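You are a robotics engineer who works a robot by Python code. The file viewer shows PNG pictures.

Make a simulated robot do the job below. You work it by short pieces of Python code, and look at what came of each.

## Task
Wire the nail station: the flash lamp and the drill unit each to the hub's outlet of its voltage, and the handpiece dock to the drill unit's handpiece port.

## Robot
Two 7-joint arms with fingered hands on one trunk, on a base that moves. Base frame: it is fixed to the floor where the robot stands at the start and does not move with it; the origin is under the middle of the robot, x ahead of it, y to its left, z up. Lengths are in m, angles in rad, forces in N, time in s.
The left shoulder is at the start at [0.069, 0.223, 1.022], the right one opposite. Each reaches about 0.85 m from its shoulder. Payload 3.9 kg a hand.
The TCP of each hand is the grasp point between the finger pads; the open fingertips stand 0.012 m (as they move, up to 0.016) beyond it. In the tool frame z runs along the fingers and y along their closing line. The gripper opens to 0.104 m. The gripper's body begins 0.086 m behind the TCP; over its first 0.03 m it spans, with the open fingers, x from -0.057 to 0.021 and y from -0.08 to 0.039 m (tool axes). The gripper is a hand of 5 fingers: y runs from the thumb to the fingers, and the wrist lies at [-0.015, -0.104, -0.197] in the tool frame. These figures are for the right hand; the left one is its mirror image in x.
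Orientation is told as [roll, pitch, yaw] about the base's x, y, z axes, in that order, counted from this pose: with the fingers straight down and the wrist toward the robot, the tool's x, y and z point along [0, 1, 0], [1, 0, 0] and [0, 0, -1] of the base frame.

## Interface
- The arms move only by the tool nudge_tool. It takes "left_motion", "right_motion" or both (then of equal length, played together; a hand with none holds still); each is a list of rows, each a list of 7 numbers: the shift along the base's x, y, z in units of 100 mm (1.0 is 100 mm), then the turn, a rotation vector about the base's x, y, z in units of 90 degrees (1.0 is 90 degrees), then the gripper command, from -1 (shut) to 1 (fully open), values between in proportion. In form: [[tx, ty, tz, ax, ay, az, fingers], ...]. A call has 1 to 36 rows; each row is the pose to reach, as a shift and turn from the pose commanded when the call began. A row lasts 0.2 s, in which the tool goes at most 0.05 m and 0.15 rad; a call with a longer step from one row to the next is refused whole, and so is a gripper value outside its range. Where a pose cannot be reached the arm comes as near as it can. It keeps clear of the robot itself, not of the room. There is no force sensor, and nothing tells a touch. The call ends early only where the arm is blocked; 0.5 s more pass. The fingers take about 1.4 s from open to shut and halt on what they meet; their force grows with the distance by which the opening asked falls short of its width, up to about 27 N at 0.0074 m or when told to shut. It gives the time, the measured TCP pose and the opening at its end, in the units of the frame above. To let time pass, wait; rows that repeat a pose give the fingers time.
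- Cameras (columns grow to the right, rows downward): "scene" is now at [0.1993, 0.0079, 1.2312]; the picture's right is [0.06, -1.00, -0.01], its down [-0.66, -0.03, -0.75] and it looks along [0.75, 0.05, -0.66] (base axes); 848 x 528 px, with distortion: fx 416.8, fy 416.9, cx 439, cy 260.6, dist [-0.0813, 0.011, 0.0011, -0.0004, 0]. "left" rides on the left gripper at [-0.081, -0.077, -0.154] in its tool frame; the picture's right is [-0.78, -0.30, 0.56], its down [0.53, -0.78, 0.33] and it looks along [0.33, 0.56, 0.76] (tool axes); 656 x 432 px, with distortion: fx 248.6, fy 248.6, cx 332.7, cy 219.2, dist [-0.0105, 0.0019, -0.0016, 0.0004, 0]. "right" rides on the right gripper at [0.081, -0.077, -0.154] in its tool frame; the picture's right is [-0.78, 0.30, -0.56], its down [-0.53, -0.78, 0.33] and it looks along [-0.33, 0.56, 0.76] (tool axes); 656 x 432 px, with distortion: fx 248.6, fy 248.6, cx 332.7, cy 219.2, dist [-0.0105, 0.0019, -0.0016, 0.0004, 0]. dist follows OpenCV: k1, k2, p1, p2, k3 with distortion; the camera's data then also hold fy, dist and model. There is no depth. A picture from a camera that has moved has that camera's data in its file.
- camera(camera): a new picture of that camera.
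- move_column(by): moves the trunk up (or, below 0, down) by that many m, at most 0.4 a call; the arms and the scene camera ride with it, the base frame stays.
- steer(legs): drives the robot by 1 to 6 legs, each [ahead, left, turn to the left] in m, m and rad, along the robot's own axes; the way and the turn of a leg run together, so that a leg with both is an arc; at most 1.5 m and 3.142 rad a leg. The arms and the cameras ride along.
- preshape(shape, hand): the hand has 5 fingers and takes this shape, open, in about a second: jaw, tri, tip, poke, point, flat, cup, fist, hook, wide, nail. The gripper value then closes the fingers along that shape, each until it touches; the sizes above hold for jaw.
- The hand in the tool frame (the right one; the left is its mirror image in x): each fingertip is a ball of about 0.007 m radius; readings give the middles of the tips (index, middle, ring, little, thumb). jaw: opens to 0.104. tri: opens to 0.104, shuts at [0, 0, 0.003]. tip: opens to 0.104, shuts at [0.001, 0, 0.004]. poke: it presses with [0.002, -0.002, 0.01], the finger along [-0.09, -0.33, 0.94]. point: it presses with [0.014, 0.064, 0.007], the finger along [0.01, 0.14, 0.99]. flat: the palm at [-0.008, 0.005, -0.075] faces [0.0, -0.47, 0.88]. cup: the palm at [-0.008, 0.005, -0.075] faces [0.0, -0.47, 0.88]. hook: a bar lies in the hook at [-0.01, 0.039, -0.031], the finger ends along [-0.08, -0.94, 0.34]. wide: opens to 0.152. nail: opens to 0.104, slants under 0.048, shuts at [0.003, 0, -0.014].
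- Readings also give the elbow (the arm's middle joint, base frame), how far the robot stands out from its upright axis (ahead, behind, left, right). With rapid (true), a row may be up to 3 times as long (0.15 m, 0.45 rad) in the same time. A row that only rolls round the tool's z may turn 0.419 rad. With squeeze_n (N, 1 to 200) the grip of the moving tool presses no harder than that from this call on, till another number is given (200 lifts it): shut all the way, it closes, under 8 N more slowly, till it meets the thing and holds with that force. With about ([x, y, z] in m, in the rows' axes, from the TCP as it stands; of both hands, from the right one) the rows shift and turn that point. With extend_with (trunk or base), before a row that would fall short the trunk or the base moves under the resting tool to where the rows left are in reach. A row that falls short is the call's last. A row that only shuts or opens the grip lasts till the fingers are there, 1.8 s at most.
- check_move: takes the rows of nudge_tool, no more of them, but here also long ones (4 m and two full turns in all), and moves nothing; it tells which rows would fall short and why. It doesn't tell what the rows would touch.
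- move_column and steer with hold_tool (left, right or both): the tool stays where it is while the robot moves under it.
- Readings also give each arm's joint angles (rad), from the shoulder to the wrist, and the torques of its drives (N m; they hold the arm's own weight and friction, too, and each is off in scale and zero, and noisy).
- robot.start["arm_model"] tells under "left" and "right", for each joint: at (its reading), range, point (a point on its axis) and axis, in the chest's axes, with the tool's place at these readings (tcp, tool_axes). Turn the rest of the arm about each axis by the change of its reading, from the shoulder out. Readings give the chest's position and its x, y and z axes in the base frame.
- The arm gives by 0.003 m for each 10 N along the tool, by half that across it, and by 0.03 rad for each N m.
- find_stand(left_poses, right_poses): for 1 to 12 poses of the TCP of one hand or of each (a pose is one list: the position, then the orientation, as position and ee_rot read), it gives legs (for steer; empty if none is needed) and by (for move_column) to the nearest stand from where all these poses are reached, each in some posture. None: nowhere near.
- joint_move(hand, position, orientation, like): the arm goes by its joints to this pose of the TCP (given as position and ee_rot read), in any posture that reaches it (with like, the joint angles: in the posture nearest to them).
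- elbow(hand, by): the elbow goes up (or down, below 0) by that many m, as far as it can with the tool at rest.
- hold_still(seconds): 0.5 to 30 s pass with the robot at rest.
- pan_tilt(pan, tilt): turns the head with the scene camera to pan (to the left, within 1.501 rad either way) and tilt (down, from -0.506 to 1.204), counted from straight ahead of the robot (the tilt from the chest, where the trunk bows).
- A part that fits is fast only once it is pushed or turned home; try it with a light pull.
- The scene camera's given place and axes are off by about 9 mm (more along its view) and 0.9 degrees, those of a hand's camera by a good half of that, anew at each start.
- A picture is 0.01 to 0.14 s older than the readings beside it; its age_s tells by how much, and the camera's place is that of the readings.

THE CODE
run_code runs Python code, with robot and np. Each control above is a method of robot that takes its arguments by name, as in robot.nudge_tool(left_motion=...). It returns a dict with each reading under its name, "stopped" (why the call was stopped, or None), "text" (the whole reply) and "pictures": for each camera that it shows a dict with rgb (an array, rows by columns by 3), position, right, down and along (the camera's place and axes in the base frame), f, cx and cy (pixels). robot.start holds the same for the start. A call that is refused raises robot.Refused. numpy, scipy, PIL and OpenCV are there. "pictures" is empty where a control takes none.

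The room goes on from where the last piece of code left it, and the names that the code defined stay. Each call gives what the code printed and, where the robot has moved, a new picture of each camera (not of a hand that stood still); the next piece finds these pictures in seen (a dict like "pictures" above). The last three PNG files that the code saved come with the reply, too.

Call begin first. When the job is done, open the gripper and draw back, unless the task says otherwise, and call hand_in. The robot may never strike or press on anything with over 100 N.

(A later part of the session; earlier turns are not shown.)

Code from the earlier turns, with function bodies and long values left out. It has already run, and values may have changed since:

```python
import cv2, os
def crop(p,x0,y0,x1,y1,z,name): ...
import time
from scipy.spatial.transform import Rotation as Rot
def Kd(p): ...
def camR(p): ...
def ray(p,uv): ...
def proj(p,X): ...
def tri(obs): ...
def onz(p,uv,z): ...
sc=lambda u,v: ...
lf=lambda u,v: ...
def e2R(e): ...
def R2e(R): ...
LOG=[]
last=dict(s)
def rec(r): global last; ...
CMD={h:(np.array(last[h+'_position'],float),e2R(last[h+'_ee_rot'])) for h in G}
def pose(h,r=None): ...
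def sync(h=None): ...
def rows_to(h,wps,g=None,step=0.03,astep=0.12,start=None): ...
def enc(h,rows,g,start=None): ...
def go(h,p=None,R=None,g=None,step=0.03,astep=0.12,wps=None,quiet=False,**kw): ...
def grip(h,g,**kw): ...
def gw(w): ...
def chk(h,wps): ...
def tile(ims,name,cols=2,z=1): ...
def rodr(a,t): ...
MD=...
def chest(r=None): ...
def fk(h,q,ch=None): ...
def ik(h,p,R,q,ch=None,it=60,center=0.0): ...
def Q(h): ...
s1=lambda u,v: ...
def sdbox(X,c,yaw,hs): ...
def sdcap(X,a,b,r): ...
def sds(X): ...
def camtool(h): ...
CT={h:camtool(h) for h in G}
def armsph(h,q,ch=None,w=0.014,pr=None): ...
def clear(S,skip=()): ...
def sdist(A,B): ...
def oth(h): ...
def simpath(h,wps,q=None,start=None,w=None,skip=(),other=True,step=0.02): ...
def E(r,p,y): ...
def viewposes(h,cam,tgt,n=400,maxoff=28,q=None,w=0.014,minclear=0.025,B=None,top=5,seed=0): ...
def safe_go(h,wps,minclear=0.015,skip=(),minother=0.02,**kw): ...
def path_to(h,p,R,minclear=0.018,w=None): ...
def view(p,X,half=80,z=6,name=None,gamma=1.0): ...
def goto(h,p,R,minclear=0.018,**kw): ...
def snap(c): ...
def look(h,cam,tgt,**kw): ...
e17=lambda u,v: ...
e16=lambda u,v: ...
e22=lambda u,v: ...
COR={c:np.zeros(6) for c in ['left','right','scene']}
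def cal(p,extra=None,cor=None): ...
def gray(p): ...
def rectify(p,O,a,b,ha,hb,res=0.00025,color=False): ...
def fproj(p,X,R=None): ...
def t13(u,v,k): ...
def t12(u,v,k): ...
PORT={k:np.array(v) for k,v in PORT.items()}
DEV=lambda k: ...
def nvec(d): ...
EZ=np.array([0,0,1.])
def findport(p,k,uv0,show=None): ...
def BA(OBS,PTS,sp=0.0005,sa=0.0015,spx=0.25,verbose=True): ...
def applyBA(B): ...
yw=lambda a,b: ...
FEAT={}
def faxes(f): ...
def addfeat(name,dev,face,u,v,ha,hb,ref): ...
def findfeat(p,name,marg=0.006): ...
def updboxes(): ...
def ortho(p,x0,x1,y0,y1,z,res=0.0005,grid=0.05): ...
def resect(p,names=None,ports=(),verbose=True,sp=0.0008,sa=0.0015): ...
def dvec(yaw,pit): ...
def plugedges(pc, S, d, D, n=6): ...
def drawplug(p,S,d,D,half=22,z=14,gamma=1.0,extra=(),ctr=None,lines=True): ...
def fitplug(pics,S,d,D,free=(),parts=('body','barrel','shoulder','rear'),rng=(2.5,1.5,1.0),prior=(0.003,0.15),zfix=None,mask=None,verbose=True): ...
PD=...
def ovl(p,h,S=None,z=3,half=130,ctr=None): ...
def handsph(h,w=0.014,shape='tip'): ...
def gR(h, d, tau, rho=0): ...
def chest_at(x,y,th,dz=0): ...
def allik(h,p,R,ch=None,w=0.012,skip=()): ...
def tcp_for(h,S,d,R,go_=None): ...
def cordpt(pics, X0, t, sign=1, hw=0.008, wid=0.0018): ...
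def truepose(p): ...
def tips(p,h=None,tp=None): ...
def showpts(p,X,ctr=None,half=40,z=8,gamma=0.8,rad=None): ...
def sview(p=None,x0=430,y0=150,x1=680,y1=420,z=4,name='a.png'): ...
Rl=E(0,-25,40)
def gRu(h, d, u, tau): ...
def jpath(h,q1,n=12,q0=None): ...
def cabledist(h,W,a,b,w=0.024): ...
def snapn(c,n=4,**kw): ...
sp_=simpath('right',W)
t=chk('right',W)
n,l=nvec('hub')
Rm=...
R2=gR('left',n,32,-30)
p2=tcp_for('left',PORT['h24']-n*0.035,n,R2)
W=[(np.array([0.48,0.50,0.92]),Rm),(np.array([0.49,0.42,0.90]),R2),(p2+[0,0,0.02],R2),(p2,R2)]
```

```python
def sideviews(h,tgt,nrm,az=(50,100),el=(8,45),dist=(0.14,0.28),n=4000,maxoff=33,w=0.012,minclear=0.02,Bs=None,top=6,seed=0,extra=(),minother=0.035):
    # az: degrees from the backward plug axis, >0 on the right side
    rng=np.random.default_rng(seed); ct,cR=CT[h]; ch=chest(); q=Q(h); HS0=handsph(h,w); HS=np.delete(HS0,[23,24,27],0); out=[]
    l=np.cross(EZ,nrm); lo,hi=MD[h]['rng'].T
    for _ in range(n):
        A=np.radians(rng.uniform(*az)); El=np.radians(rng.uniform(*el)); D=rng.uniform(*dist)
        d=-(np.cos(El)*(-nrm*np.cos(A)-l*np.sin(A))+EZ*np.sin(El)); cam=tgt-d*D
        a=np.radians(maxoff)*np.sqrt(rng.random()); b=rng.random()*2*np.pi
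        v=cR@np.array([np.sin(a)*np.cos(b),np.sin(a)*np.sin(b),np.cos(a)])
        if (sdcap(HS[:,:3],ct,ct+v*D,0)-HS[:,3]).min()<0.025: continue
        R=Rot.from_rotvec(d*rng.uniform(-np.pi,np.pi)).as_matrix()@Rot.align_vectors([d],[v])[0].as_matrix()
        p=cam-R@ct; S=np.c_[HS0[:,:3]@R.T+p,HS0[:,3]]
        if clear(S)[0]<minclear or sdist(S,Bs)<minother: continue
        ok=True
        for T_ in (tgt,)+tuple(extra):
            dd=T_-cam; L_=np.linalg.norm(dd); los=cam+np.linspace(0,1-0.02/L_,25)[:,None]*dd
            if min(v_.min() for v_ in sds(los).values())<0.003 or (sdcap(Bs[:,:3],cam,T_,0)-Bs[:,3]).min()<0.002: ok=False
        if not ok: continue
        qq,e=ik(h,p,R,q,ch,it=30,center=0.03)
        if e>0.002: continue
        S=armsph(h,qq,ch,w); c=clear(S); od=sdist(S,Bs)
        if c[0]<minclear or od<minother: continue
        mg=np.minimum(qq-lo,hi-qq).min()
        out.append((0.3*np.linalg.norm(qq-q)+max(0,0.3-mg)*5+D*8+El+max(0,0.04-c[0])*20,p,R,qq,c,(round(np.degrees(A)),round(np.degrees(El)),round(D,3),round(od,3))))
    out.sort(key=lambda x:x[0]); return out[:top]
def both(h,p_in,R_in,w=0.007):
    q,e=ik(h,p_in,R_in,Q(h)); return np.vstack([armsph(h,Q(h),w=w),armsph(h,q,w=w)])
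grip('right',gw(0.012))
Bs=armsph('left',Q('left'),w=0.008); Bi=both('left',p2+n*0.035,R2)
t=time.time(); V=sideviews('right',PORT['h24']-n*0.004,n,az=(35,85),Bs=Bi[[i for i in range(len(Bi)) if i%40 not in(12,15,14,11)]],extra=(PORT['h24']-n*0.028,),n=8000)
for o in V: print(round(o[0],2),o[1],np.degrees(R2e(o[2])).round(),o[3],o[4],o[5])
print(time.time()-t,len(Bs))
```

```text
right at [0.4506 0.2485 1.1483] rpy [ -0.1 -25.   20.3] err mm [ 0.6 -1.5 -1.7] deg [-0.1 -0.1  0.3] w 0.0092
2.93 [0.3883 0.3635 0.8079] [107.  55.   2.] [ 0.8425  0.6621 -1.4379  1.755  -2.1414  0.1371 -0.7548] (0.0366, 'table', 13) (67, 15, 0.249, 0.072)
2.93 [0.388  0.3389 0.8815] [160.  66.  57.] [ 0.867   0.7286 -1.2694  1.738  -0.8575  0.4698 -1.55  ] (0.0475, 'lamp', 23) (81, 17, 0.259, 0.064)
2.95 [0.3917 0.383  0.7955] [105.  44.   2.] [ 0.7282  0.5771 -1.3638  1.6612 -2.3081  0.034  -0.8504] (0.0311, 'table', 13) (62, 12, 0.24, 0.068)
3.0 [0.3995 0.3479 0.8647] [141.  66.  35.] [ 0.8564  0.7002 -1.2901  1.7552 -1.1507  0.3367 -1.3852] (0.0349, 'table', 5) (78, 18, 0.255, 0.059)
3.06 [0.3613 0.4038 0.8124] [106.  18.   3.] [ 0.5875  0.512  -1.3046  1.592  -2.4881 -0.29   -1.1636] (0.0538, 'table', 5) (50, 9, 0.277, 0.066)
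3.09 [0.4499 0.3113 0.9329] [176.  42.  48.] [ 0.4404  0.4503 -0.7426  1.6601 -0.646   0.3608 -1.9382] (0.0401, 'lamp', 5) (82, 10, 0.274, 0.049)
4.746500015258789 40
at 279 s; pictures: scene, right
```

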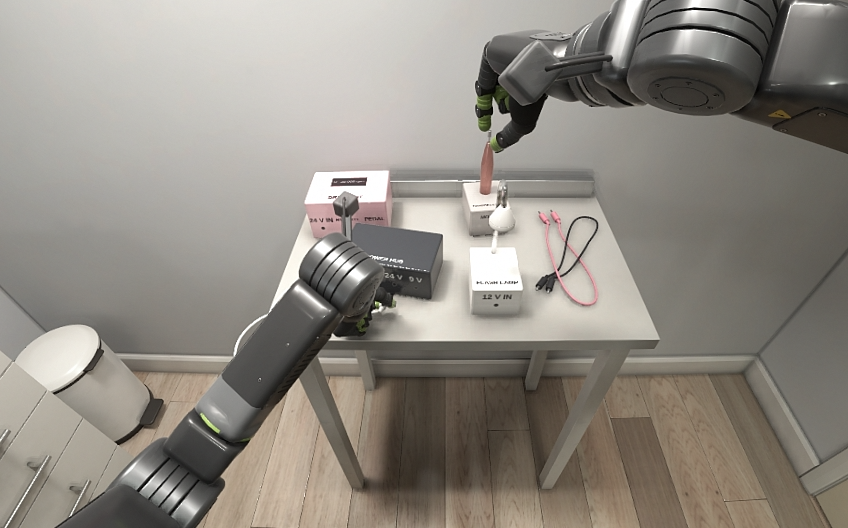

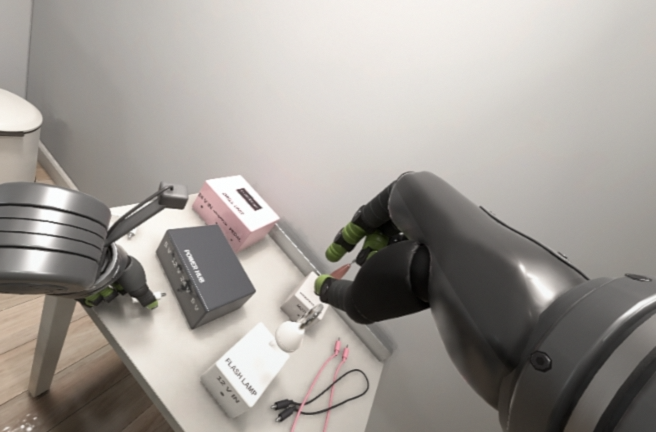

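```python
def sideviews(h,tgt,nrm,az=(50,100),el=(8,45),dist=(0.11,0.24),n=6000,w=0.012,minclear=0.02,Bs=None,top=6,seed=0,extra=(),minother=0.035,mg_px=70,ch=None):
    rng=np.random.default_rng(seed); ct,cR=CT[h]; ch=ch or chest(); q=Q(h); HS0=handsph(h,w); HS=np.delete(HS0,[23,24,27],0); out=[]
    l=np.cross(EZ,nrm); lo,hi=MD[h]['rng'].T
    Bl=Bs[[i for i in range(len(Bs)) if i%40 not in(12,15,14,11)]]
    for _ in range(n):
        A=np.radians(rng.uniform(*az)); El=np.radians(rng.uniform(*el)); D=rng.uniform(*dist)
        d=-(np.cos(El)*(-nrm*np.cos(A)-l*np.sin(A))+EZ*np.sin(El)); cam=tgt-d*D
        vc=np.array([(rng.uniform(mg_px,656-mg_px)-332.7)/248.6,(rng.uniform(mg_px,432-mg_px)-219.2)/248.6,1]); vc/=np.linalg.norm(vc); v=cR@vc
        if (sdcap(HS[:,:3],ct,ct+v*D,0)-HS[:,3]).min()<0.02: continue
        R=Rot.from_rotvec(d*rng.uniform(-np.pi,np.pi)).as_matrix()@Rot.align_vectors([d],[v])[0].as_matrix()
        p=cam-R@ct; S=np.c_[HS0[:,:3]@R.T+p,HS0[:,3]]
        if sdist(S,Bs)<minother or clear(S)[0]<minclear: continue
        ok=True
        for T_ in (tgt,)+tuple(extra):
            dd=T_-cam; L_=np.linalg.norm(dd); los=cam+np.linspace(0,1-0.02/L_,25)[:,None]*dd
            if min(v_.min() for v_ in sds(los).values())<0.002 or (sdcap(Bl[:,:3],cam,T_,0)-Bl[:,3]).min()<0.002: ok=False
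        if not ok: continue
        qq,e=ik(h,p,R,q,ch,it=30,center=0.03)
        if e>0.002: continue
        S=armsph(h,qq,ch,w); c=clear(S); od=sdist(S,Bs)
        if c[0]<minclear or od<minother: continue
        mg=np.minimum(qq-lo,hi-qq).min()
        out.append((0.25*np.linalg.norm(qq-q)+max(0,0.3-mg)*5+D*vc[2]*10+El+max(0,0.04-c[0])*20,p,R,qq,c,(round(np.degrees(A)),round(np.degrees(El)),round(D,3),round(od,3),round(np.degrees(np.arccos(vc[2]))))))
    out.sort(key=lambda x:x[0]); return out[:top]
def goview(h,V,minclear=0.018):
    for o in V:
        p,R=o[1],o[2]; cands=[]
        wps,r=path_to(h,p,R,minclear)
        if wps: cands.append(wps)
        for dz in (0,0.05,0.1):
            W=jpath(h,o[3],14); W[-1]=(p,R); W=[(w[0]+EZ*dz*np.sin(np.pi*(i+1)/14),w[1]) for i,w in enumerate(W)]
            r=simpath(h,W)
            if r['err']<0.003 and r['clear'][0]>=minclear and r['other']>0.025: cands.append(W); break
        for W in cands:
            t=chk(h,rows_to(h,W,step=0.1,astep=0.4)[:36])
            if t.startswith('every row'):
                print('view',o[4],o[5]); go(h,wps=W); return True
            print('chk:',t[:120])
    print('no view'); return False
V=sideviews('right',PORT['h24']-n*0.004,n,az=(40,80),Bs=Bi,extra=(PORT['h24']-n*0.028,),n=20000)
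for o in V: print(round(o[0],2),o[1],np.degrees(R2e(o[2])).round(),o[3],o[4],o[5])
goview('right',V)
```

```text
2.07 [0.4247 0.4559 0.7678] [103.  68.  -6.] [ 0.7859  0.3303 -1.3419  1.5274 -2.372   0.3927 -0.423 ] (0.0246, 'table', 13) (53, 10, 0.15, 0.047, 49)
2.07 [0.395  0.3941 0.7666] [92. 68. -5.] [ 0.9939  0.5317 -1.5605  1.598  -1.6687  0.3434 -1.0269] (0.0313, 'table', 5) (68, 12, 0.182, 0.077, 47)
2.14 [0.3553 0.3648 0.8054] [132.  70.  40.] [ 0.8576  0.651  -1.3692  1.639  -1.0172  0.5383 -1.6485] (0.0362, 'lamp', 23) (73, 9, 0.22, 0.099, 48)
2.14 [0.3872 0.4054 0.7558] [ 92.  61. -14.] [ 0.7125  0.499  -1.33    1.6954 -2.5037  0.4035 -0.4706] (0.049, 'table', 13) (57, 9, 0.207, 0.087, 47)
2.2 [0.4226 0.426  0.7709] [100.  79. -16.] [ 0.7982  0.4008 -1.3292  1.6374 -2.4167  0.5222 -0.1439] (0.0317, 'table', 14) (61, 9, 0.174, 0.047, 44)
2.23 [0.4042 0.4133 0.7835] [ -12.   86. -133.] [ 0.8769  0.4506 -1.3692  1.7686 -2.357   0.6922  0.1337] (0.0517, 'table', 15) (61, 12, 0.196, 0.049, 46)
view (0.0313, 'table', 5) (68, 12, 0.182, 0.077, 47)
right at [0.3953 0.3927 0.7658] rpy [91.3 68.5 -5.1] err mm [ 0.3 -1.4 -0.8] deg [-0.1  0.1 -0.1] w 0.0102
at 284 s; pictures: scene, right
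```

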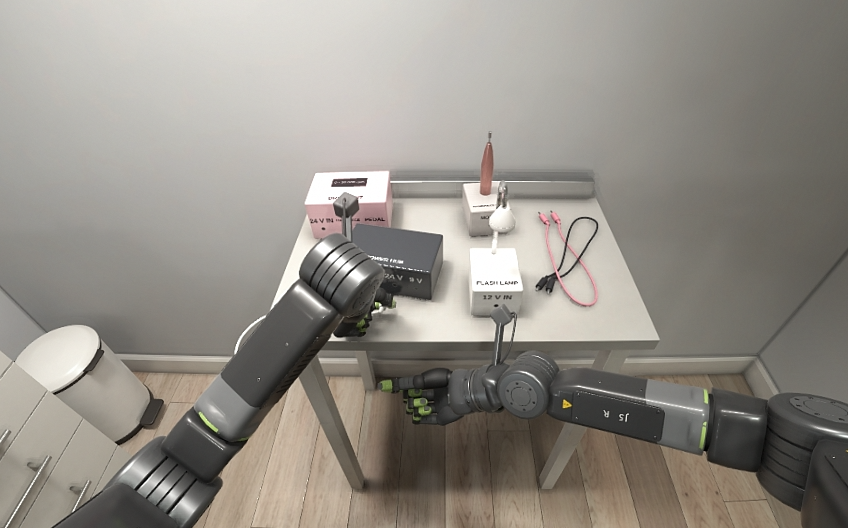

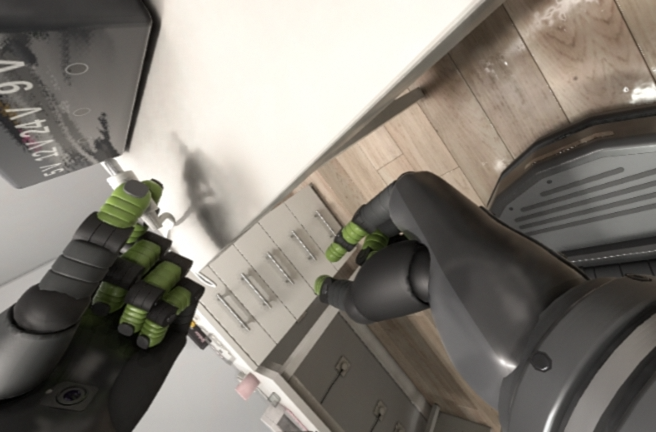

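```python
HUBF=[k for k in FEAT if FEAT[k]['dev']=='hub']
a=resect(snapn('left'),ports=()); b=resect(snapn('right'),ports=('h24','h9'))
x,R=truepose(a)
d0=R@gR('left',[1,0,0],32,0).T@np.array([1,0,0.]); S0=x+R@[-0.001,-0.002,0.003]+d0*0.014
S,d,_=fitplug([a,b],S0,d0,PD['big'],parts=('body','shoulder','barrel'),rng=(4,2.5,1.5))
tile([drawplug(p,S,d,PD['big'],36,11,extra=[PORT['h24']]) for p in (a,b)],'a.png',2)
```

```text
resect 84 left 8 max px 0.08 Th5 [ 0.1 -0.7 -0.5] [ 0.04 -0.03  0.  ]
resect 85 right 3 max px 0.09 h24 [-0.8 -0.8 -0.7] [ 0.02 -0.17  0.04]
plug S [0.5177 0.3814 0.8343] yaw/pitch [-23.9  -1.6] {} n [36, 33] med 0.82
at 284 s; pictures: a.png
```

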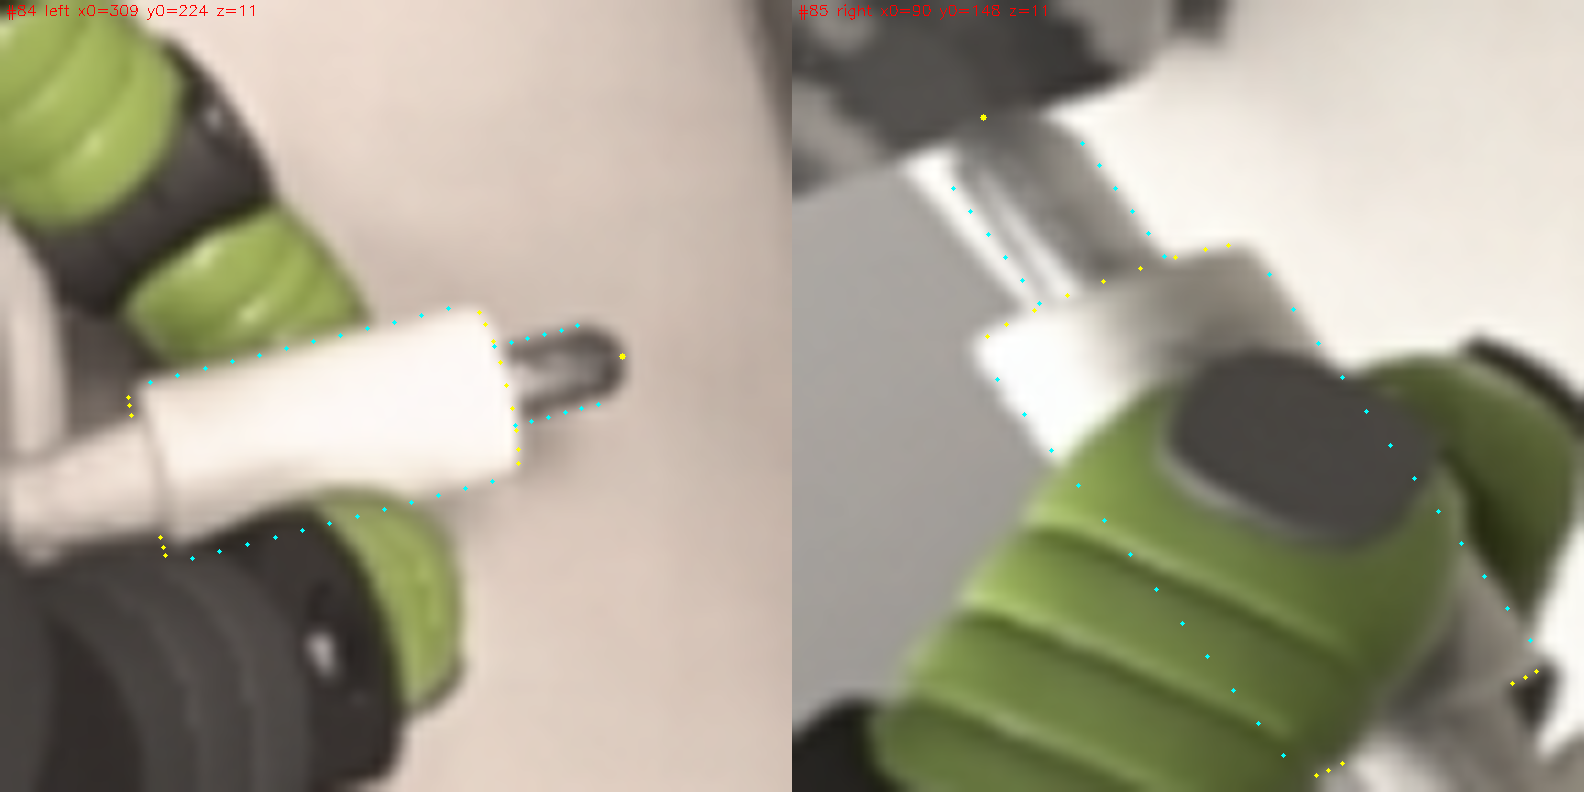

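```python
def rep(k,S,d):
    n,l=nvec(DEV(k)); T=S+d*(PD['big']['Lb'] if k in('lamp','h12','h24','d24') else PD['small']['Lb']); e=T-PORT[k]; es=S-PORT[k]
    print(f"tip: along {e@n*1e3:.1f} left {e@l*1e3:.2f} up {e[2]*1e3:.2f} | shoulder: along {es@n*1e3:.2f} left {es@l*1e3:.2f} up {es[2]*1e3:.2f} | yaw {np.degrees(np.arcsin(d@l)):.1f} pitch {np.degrees(np.arcsin(d[2])):.1f}")
def align(h,S,d,St,dt,gain=1.0,step=0.004,**kw):
    ax=np.cross(d,dt); Rd=Rot.from_rotvec(ax/max(np.linalg.norm(ax),1e-9)*np.arcsin(min(1,np.linalg.norm(ax)))*gain).as_matrix()
    go(h,St+Rd@(CMD[h][0]-S),Rd@CMD[h][1],step=step,astep=0.04,**kw); return St.copy(),Rd@d
rep('h24',S,d)
S,d=align('left',S,d,PORT['h24']-n*0.0145,n)
def meas(k,S,d,cams,ports=(),D=None,name='a.png',parts=('body','shoulder','barrel'),half=(30,45),rng=(3,2,1.5),names=None,gam=1.0):
    D=D or (PD['big'] if k in('lamp','h12','h24','d24') else PD['small'])
    P=[resect(snapn(c),names=names,ports=ports if c!=cams[0] else ()) for c in cams]
    S,d,_=fitplug(P,S,d,D,parts=parts,rng=rng); rep(k,S,d)
    tile([drawplug(p,S,d,D,hf,int(round(390/hf)),extra=[PORT[k]],ctr=S+d*0.004,gamma=gam) for p,hf in zip(P,half)],name,len(P)); return S,d,P
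S,d,P=meas('h24',S,d,['left','right'],ports=('h24','h9'),gam=0.75)
```

```text
tip: along -24.2 left 0.92 up 3.91 | shoulder: along -33.68 left 1.53 up 4.17 | yaw -3.7 pitch -1.6
left at [0.5211 0.3783 0.8289] rpy [-33.5  29.8  72.5] err mm [1.8 0.3 0.9] deg [ 0.3  0.2 -0.3] w 0.006
resect 86 left 4 max px 0.07 Tdhp [-0.9  0.6 -0.8] [ 0.05 -0.01  0.  ]
resect 87 right 1 max px 0.01 Th12 [-0.7 -0.6 -1.2] [ 0.02 -0.05  0.01]
plug S [0.5355 0.3724 0.8297] yaw/pitch [-20.6  -0.6] {} n [36, 33] med 0.65
tip: along -4.4 left -0.85 up -0.48 | shoulder: along -13.94 left -0.79 up -0.38 | yaw -0.4 pitch -0.6
at 286 s; pictures: scene, left, a.png
```

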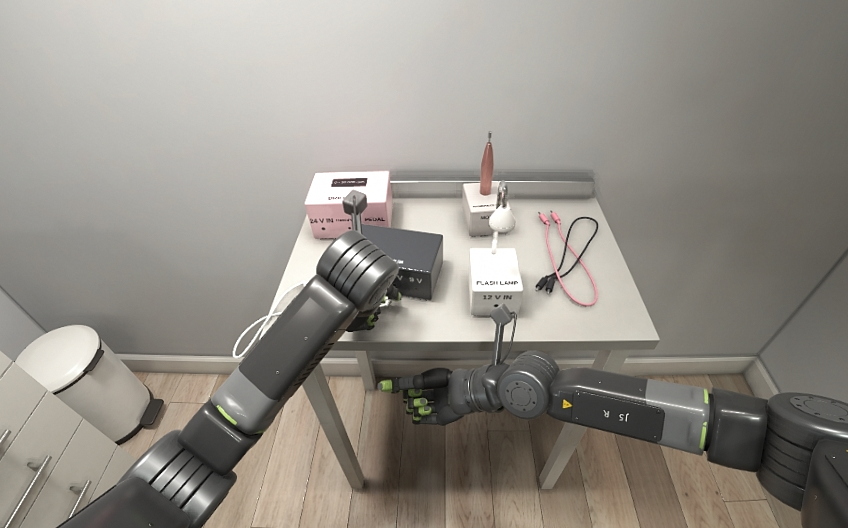

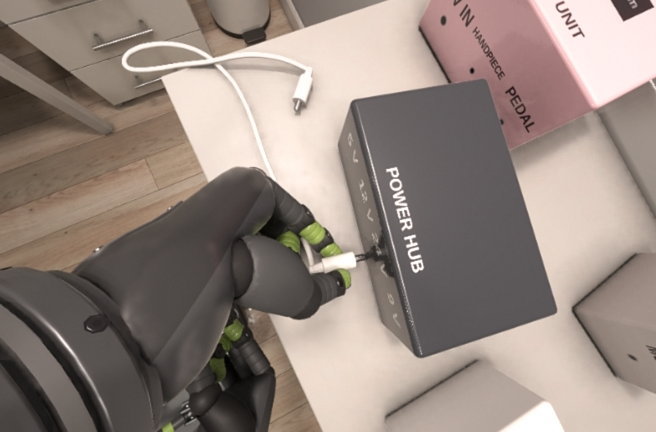

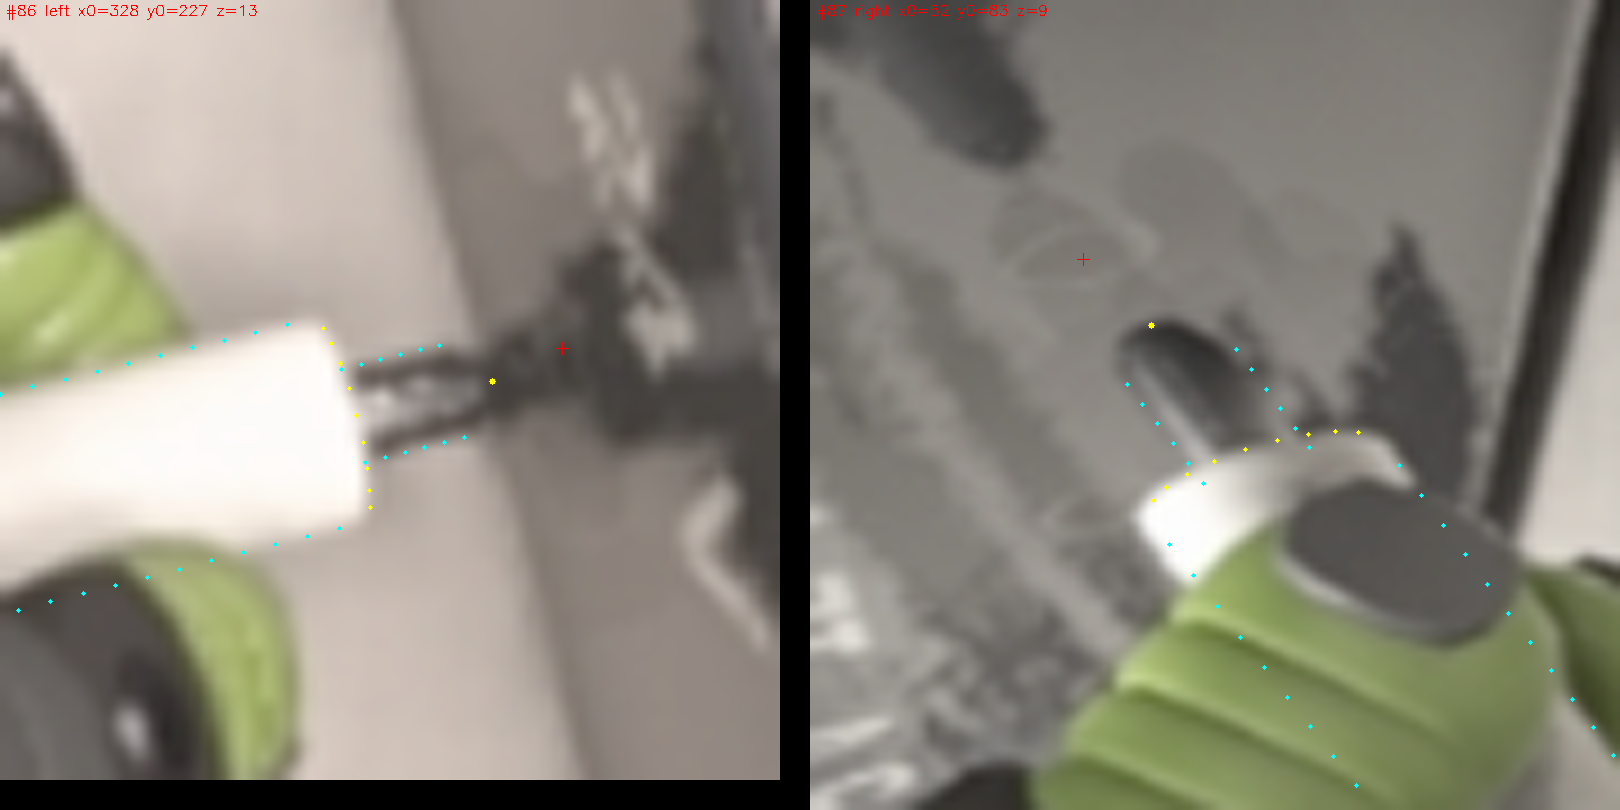

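```python
adjR=LOG[85]['adj'].copy()
S,d=align('left',S,d,PORT['h24']-n*0.012-EZ*0.0001,n,step=0.002)
tq0=np.array(last['left_joint torques'])
S,d=align('left',S,d,PORT['h24']-n*0.0055-EZ*0.0001,n,step=0.001)
print(np.array(last['left_joint torques'])-tq0,last['left_fingertips'])
S,d,P=meas('h24',S,d,['left','right'],ports=('h9',),gam=0.75,parts=('body','shoulder'))
```

```text
left at [0.5219 0.3796 0.8287] rpy [-34.7  30.1  72.5] err mm [0.6 1.6 0.6] deg [-0.1 -0.1 -0.1] w 0.006
left at [0.5272 0.3762 0.8275] rpy [-34.7  30.2  72.4] err mm [-0.2  0.5 -0.6] deg [-0.2 -0.1 -0.2] w 0.0061
[ 1.64 -0.75  0.54 -0.31 -0.03  0.45 -0.05] [[-0.001, 0.0086, 0.0039], [0.0088, -0.0034, -0.0591], [0.0254, -0.0042, -0.0657], [0.0368, -0.005, -0.0707], [0.0, -0.013, 0.0025]]
resect 88 left 5 max px 0.06 Tdped [ 0.7 -1.1  0.3] [ 0.02 -0.02 -0.05]
resect 89 nothing
plug S [0.5424 0.3707 0.8293] yaw/pitch [-21.2   2.8] {} n [28, 15] med 0.61
tip: along 2.7 left -0.17 up -0.31 | shoulder: along -6.80 left -0.01 up -0.77 | yaw -1.0 pitch 2.8
at 288 s; pictures: scene, left, a.png
```

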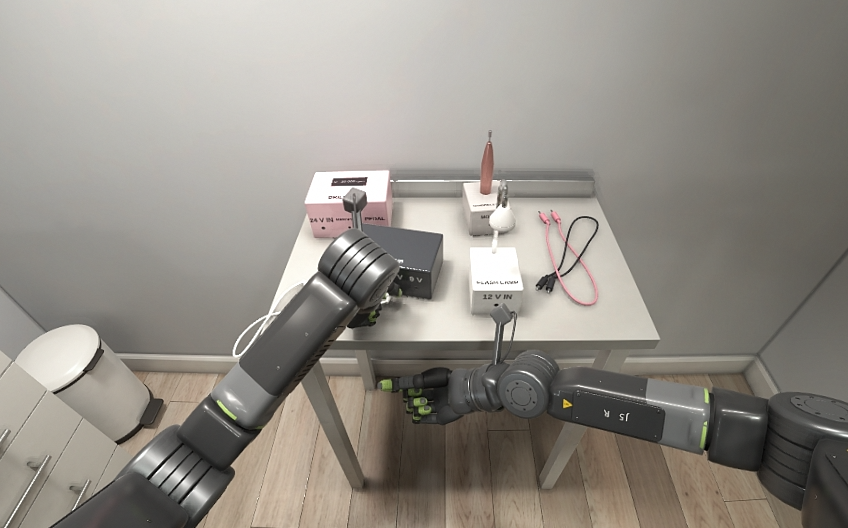

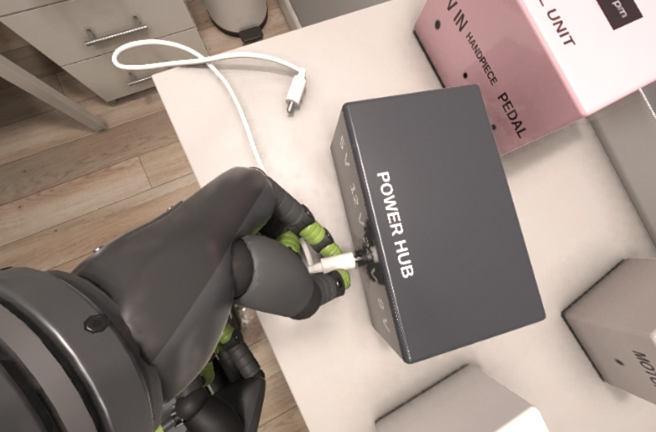

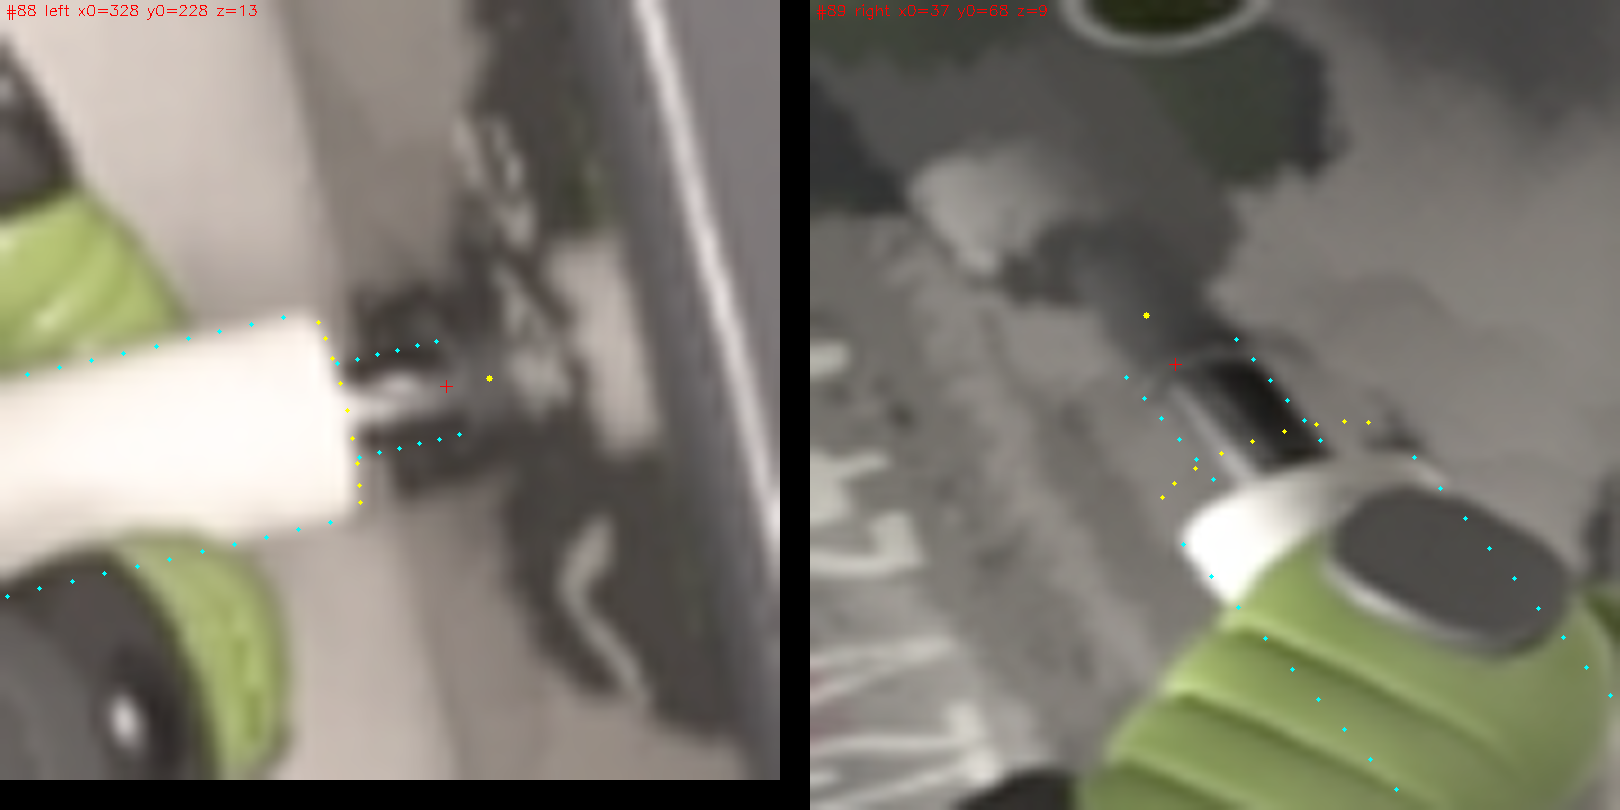

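```python
def usepose(p,ref):
    # camera has not moved: give p the corrected pose of ref
    rc=cal(ref); R=camR(p); c=np.r_[R.T@(rc['position']-p['position']),Rot.from_matrix(R.T@camR(rc)).as_rotvec()]; p['adj']=c-COR[p['cam']]; return p
def push(h,n,mm,step=0.001):
    t0=np.array(last[h+'_joint torques']); go(h,CMD[h][0]+n*mm*1e-3,step=step)
    x,R,pts,ax=fk(h,Q(h)); J=np.cross(ax,x-pts); dt=np.array(last[h+'_joint torques'])-t0
    print('dtau',dt.round(2),'F~',np.linalg.lstsq(J,dt,rcond=None)[0].round(1),np.array(last[h+'_fingertips'])[[0,4]].tolist())
push('left',n,7.5)
a=resect(snapn('left')); b=usepose(snapn('right'),LOG[85]); print({k:v.round(2) for k,v in a['res'].items()})
S,d,_=fitplug([a,b],PORT['h24']-n*0.001,n,PD['big'],parts=('body','shoulder')); rep('h24',S,d)
tile([drawplug(p,S,d,PD['big'],hf,int(390/hf),extra=[PORT['h24']],gamma=0.75,ctr=S) for p,hf in((a,30),(b,45))],'a.png',2)
```

```text
left at [0.5319 0.3757 0.8285] rpy [-34.5  30.2  72.4] err mm [-2.6  2.5  0.4] deg [-0.1  0.1 -0.2] w 0.0061
dtau [ 2.75 -0.72  0.78 -0.21 -0.58  0.85  0.2 ] F~ [ 7.  -3.   0.5] [[-0.001, 0.0086, 0.0039], [0.0004, -0.0116, 0.0031]]
resect 90 left 5 max px 0.08 Tdhp [ 0.5 -1.4 -1.3] [0.07 0.08 0.02]
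{'ThubA': array([ 0., -0.]), 'ThubB': array([-0.02,  0.  ]), 'Tdhp': array([0.08, 0.04]), 'Tdped': array([-0.02, -0.02]), 'TdrB': array([-0.02, -0.03])}
plug S [0.5485 0.3689 0.8292] yaw/pitch [-20.7  -2.5] {} n [23, 11] med 0.58
tip: along 9.0 left 0.34 up -1.26 | shoulder: along -0.50 left 0.43 up -0.84 | yaw -0.5 pitch -2.5
at 290 s; pictures: scene, left, a.png
```

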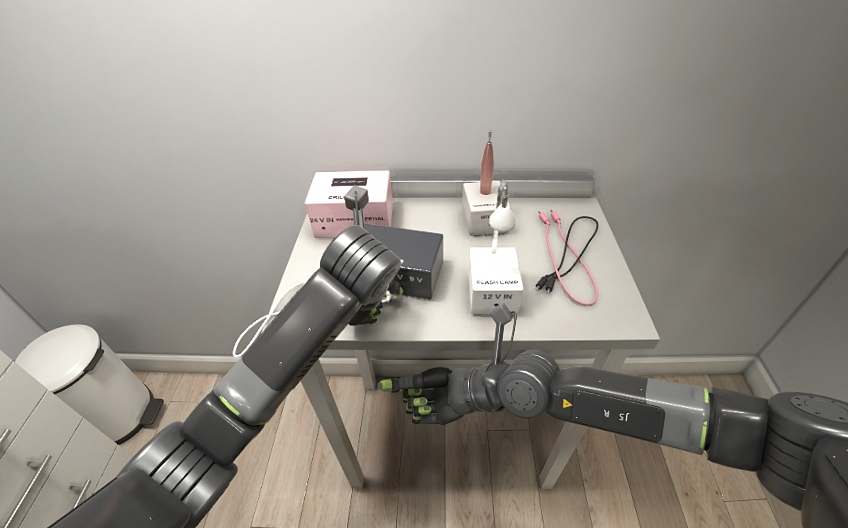

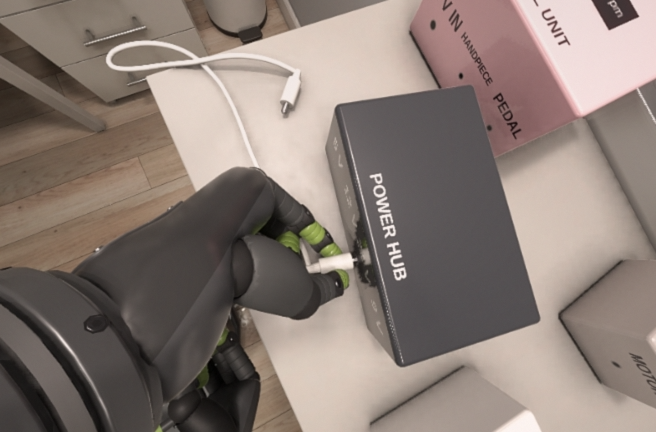

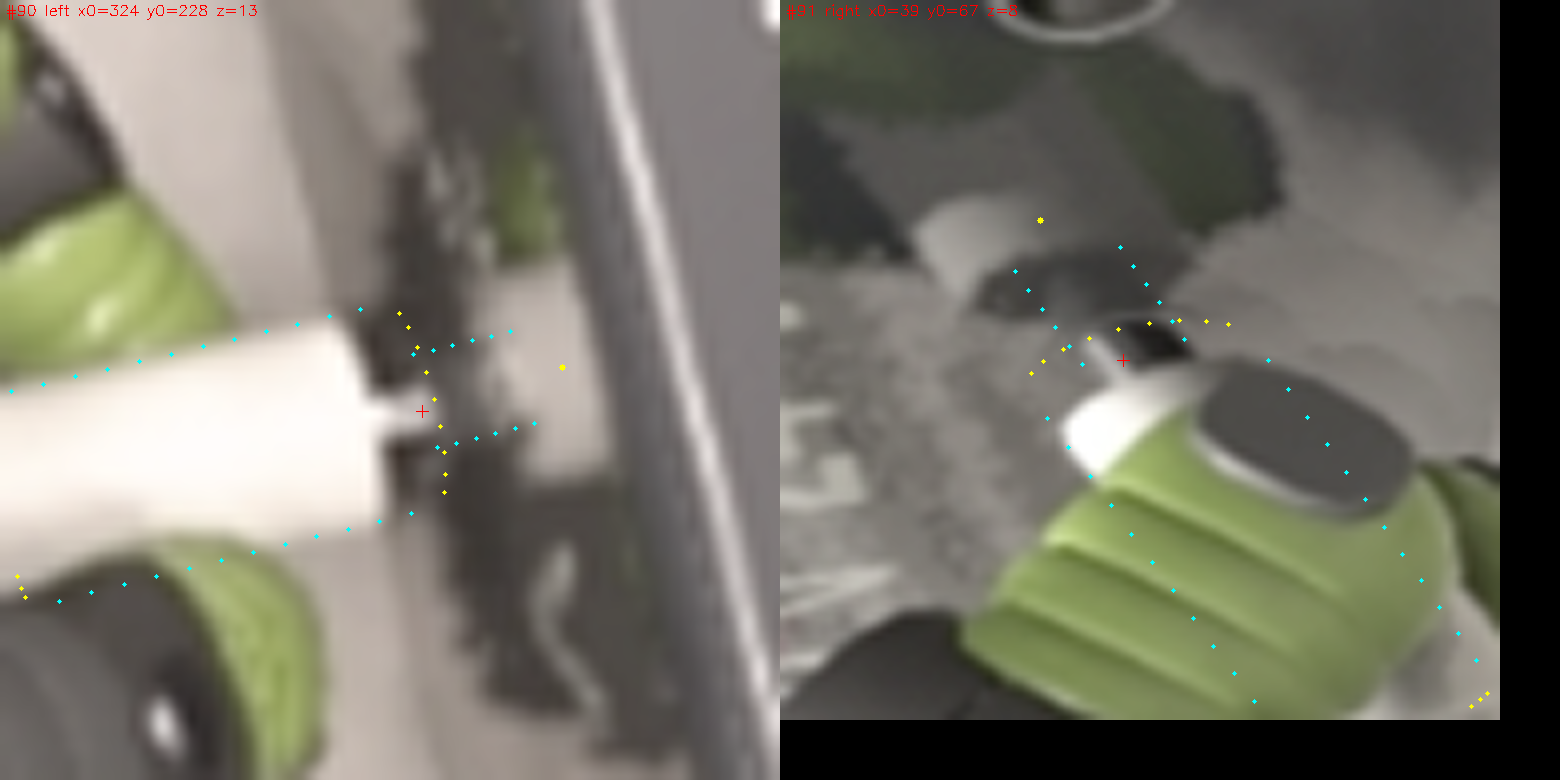

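```python
def strip(p,k,res=0.00006,ha=0.022,hb=0.012,gam=0.75,c0=-0.012):
    n,l=nvec(DEV(k)); pc=cal(p); v=pc['position']-PORT[k]; b=np.cross(n,v); b/=np.linalg.norm(b)
    im=rectify(pc,PORT[k]+n*c0,n,b,ha,hb,res,True); im=(255*(im/255.)**gam).astype(np.uint8); H,W=im.shape[:2]
    for mm in range(-30,9,2):
        i=int(round(W//2+(mm*1e-3-c0)/res)); cv2.line(im,(i,0),(i,14 if mm%10 else 28),(255,0,0)); cv2.line(im,(i,H//2-3),(i,H//2+3),(255,0,0))
    i=int(round(W//2-c0/res)); cv2.line(im,(i,H-40),(i,H),(0,255,0)); cv2.line(im,(i,0),(i,40),(0,255,0))
    ang=np.degrees(np.arcsin(-(v@n)/np.linalg.norm(v))); cv2.putText(im,f"#{p['id']} {p['cam']} {ang:.0f}deg",(5,H-8),0,0.5,(255,0,0),1)
    return im
s0=[strip(a,'h24'),strip(b,'h24')]
push('left',n,4.5)
a=resect(snapn('left')); b=usepose(snapn('right'),LOG[85]); print({k:v.round(2) for k,v in a['res'].items()})
tile(s0+[strip(a,'h24'),strip(b,'h24')],'a.png',2)
```

```text
left at [0.5385 0.3737 0.828 ] rpy [-34.4  30.3  72.4] err mm [-0.2  2.1 -0.1] deg [-0.2  0.2 -0.4] w 0.0061
dtau [-1.21  0.71  0.12 -0.23 -0.41 -0.14  0.08] F~ [-0.9  1.4 -1. ] [[-0.0014, 0.0086, 0.004], [0.0004, -0.0116, 0.0031]]
resect 92 left 5 max px 0.09 Tdhp [-0.2 -0.5 -0.6] [ 0.05  0.04 -0.02]
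{'ThubA': array([-0.01,  0.02]), 'ThubB': array([-0.01,  0.  ]), 'Tdhp': array([0.09, 0.03]), 'Tdped': array([-0.02, -0.03]), 'TdrB': array([-0.04, -0.03])}
at 292 s; pictures: scene, left, a.png
```

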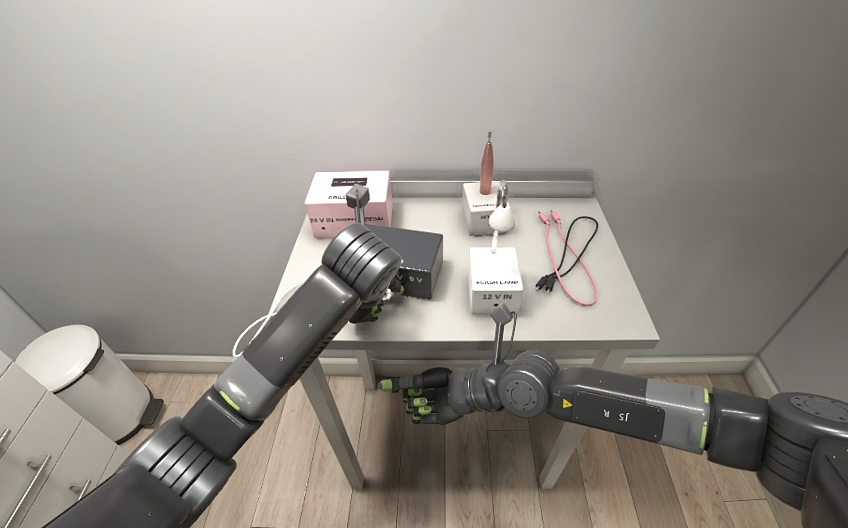

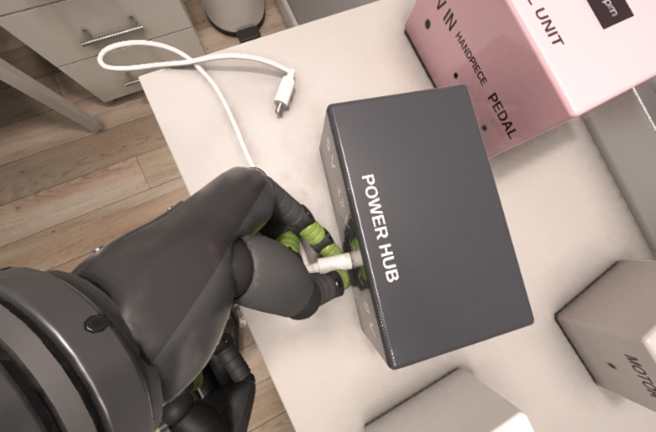

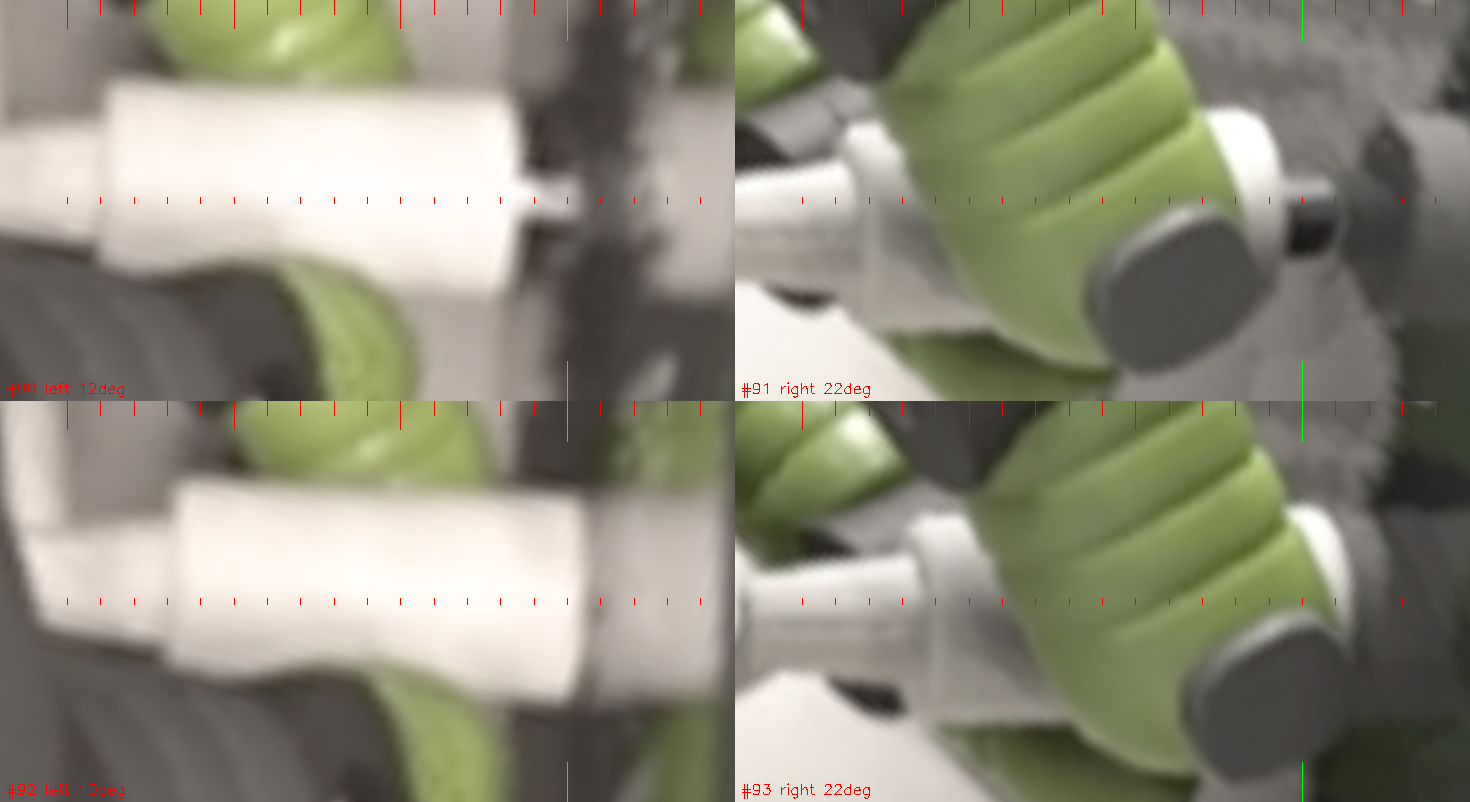

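```python
push('left',n,0.8)
s0=[strip(resect(snapn('left')),'h24'),strip(usepose(snapn('right'),LOG[85]),'h24')]
push('left',n,-5.5)
a=resect(snapn('left')); b=usepose(snapn('right'),LOG[85])
tile(s0+[strip(a,'h24'),strip(b,'h24')],'a.png',2)
```

```text
left at [0.5384 0.3735 0.8278] rpy [-34.5  30.3  72.4] err mm [-1.   2.2 -0.3] deg [-0.2  0.  -0.2] w 0.0062
dtau [ 0.16  0.53 -0.11  0.02  0.11 -0.07 -0.04] F~ [-0.5  0.8  0.4] [[-0.0014, 0.0086, 0.004], [0.0002, -0.012, 0.002]]
resect 94 left 5 max px 0.09 Tdhp [-0.2 -0.5 -0.7] [ 0.04  0.04 -0.01]
left at [0.5355 0.373  0.8284] rpy [-34.7  30.2  72.2] err mm [ 1.2 -0.2  0.3] deg [-0.2 -0.1 -0.3] w 0.0062
dtau [-1.96  0.75 -0.69  0.51  0.39 -1.33 -0.08] F~ [-8.3  4.   1.4] [[-0.0014, 0.0086, 0.004], [-0.0027, -0.0124, 0.0034]]
resect 96 left 5 max px 0.07 Tdhp [-0.7 -0.9 -1.6] [ 0.06  0.02 -0.05]
at 294 s; pictures: scene, a.png
```

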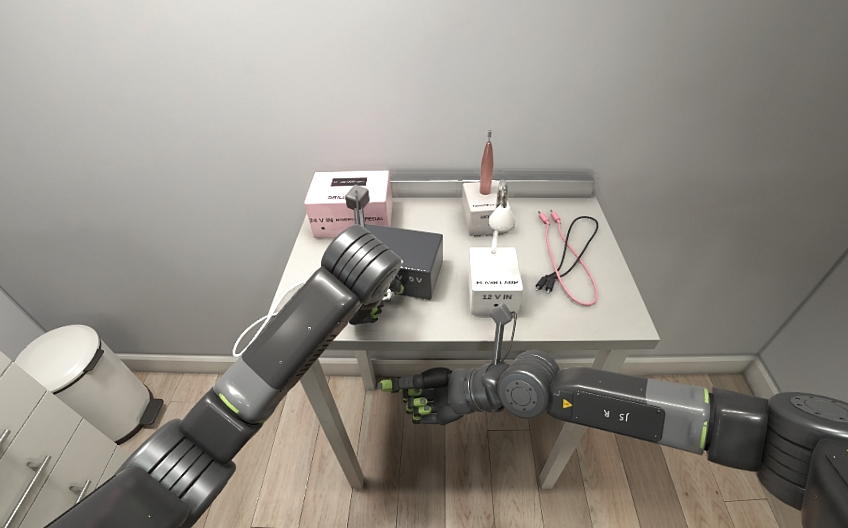

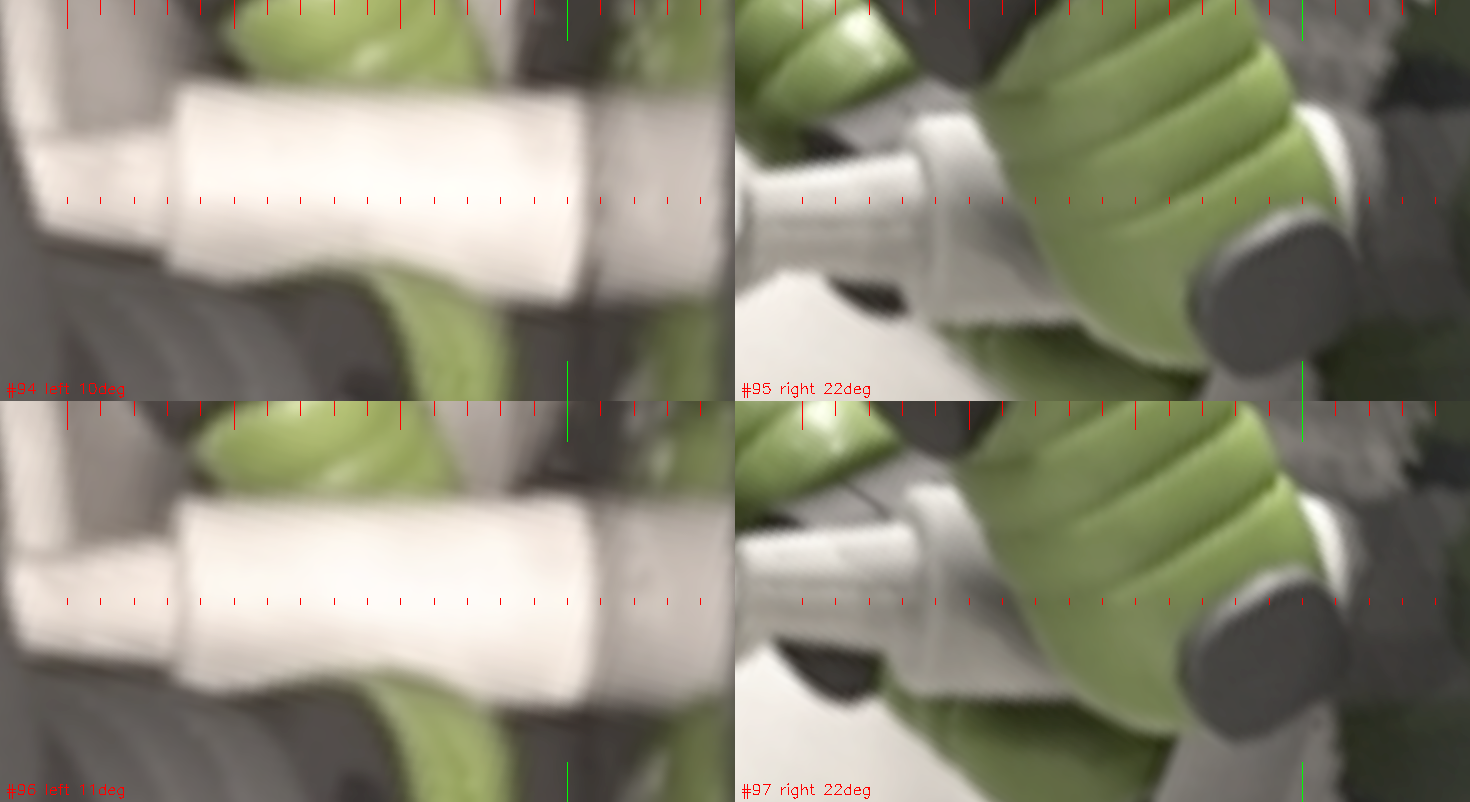

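```python
push('left',n,2.0)
grip('left',gw(0.026))
Rr=CMD['left'][1]; pr=CMD['left'][0]
go('left',pr-Rr[:,2]*0.03,step=0.005)
go('left',pr-Rr[:,2]*0.06+[0,0,0.04],step=0.01)
a=resect(snapn('left')); b=resect(snapn('right'),ports=('h9',))
tile([strip(a,'h24'),strip(b,'h24')],'a.png',2)
```

```text
left at [0.5357 0.3734 0.8282] rpy [-34.7  30.2  72.4] err mm [-0.5  0.9  0.1] deg [-0.2 -0.1 -0.2] w 0.0054
dtau [ 0.43 -0.73  0.33 -0.72  0.19  0.26 -0.05] F~ [ 3.7 -2.3 -1.6] [[-0.0014, 0.0086, 0.004], [-0.0011, -0.0135, 0.0032]]
left at [0.5358 0.3742 0.8291] rpy [-34.7  30.2  72.4] err mm [-0.4  1.7  1. ] deg [-0.2 -0.1 -0.2] w 0.0245
left at [0.5236 0.3909 0.8492] rpy [-34.7  30.2  72.4] err mm [-0.   1.5 -0.3] deg [-0.2 -0.1 -0.2] w 0.0246
left at [0.5103 0.4066 0.9109] rpy [-34.7  30.2  72.4] err mm [-0.8  0.3  0. ] deg [-0.2 -0.1 -0.2] w 0.0246
resect 98 left 13 max px 0.11 ThubB [-0.1  0.3 -0.3] [ 0.12 -0.09 -0.03]
resect 99 right 2 max px 0.05 Th12 [-1.4  0.1 -1.1] [ 0.   -0.18  0.02]
at 299 s; pictures: scene, left, a.png
```

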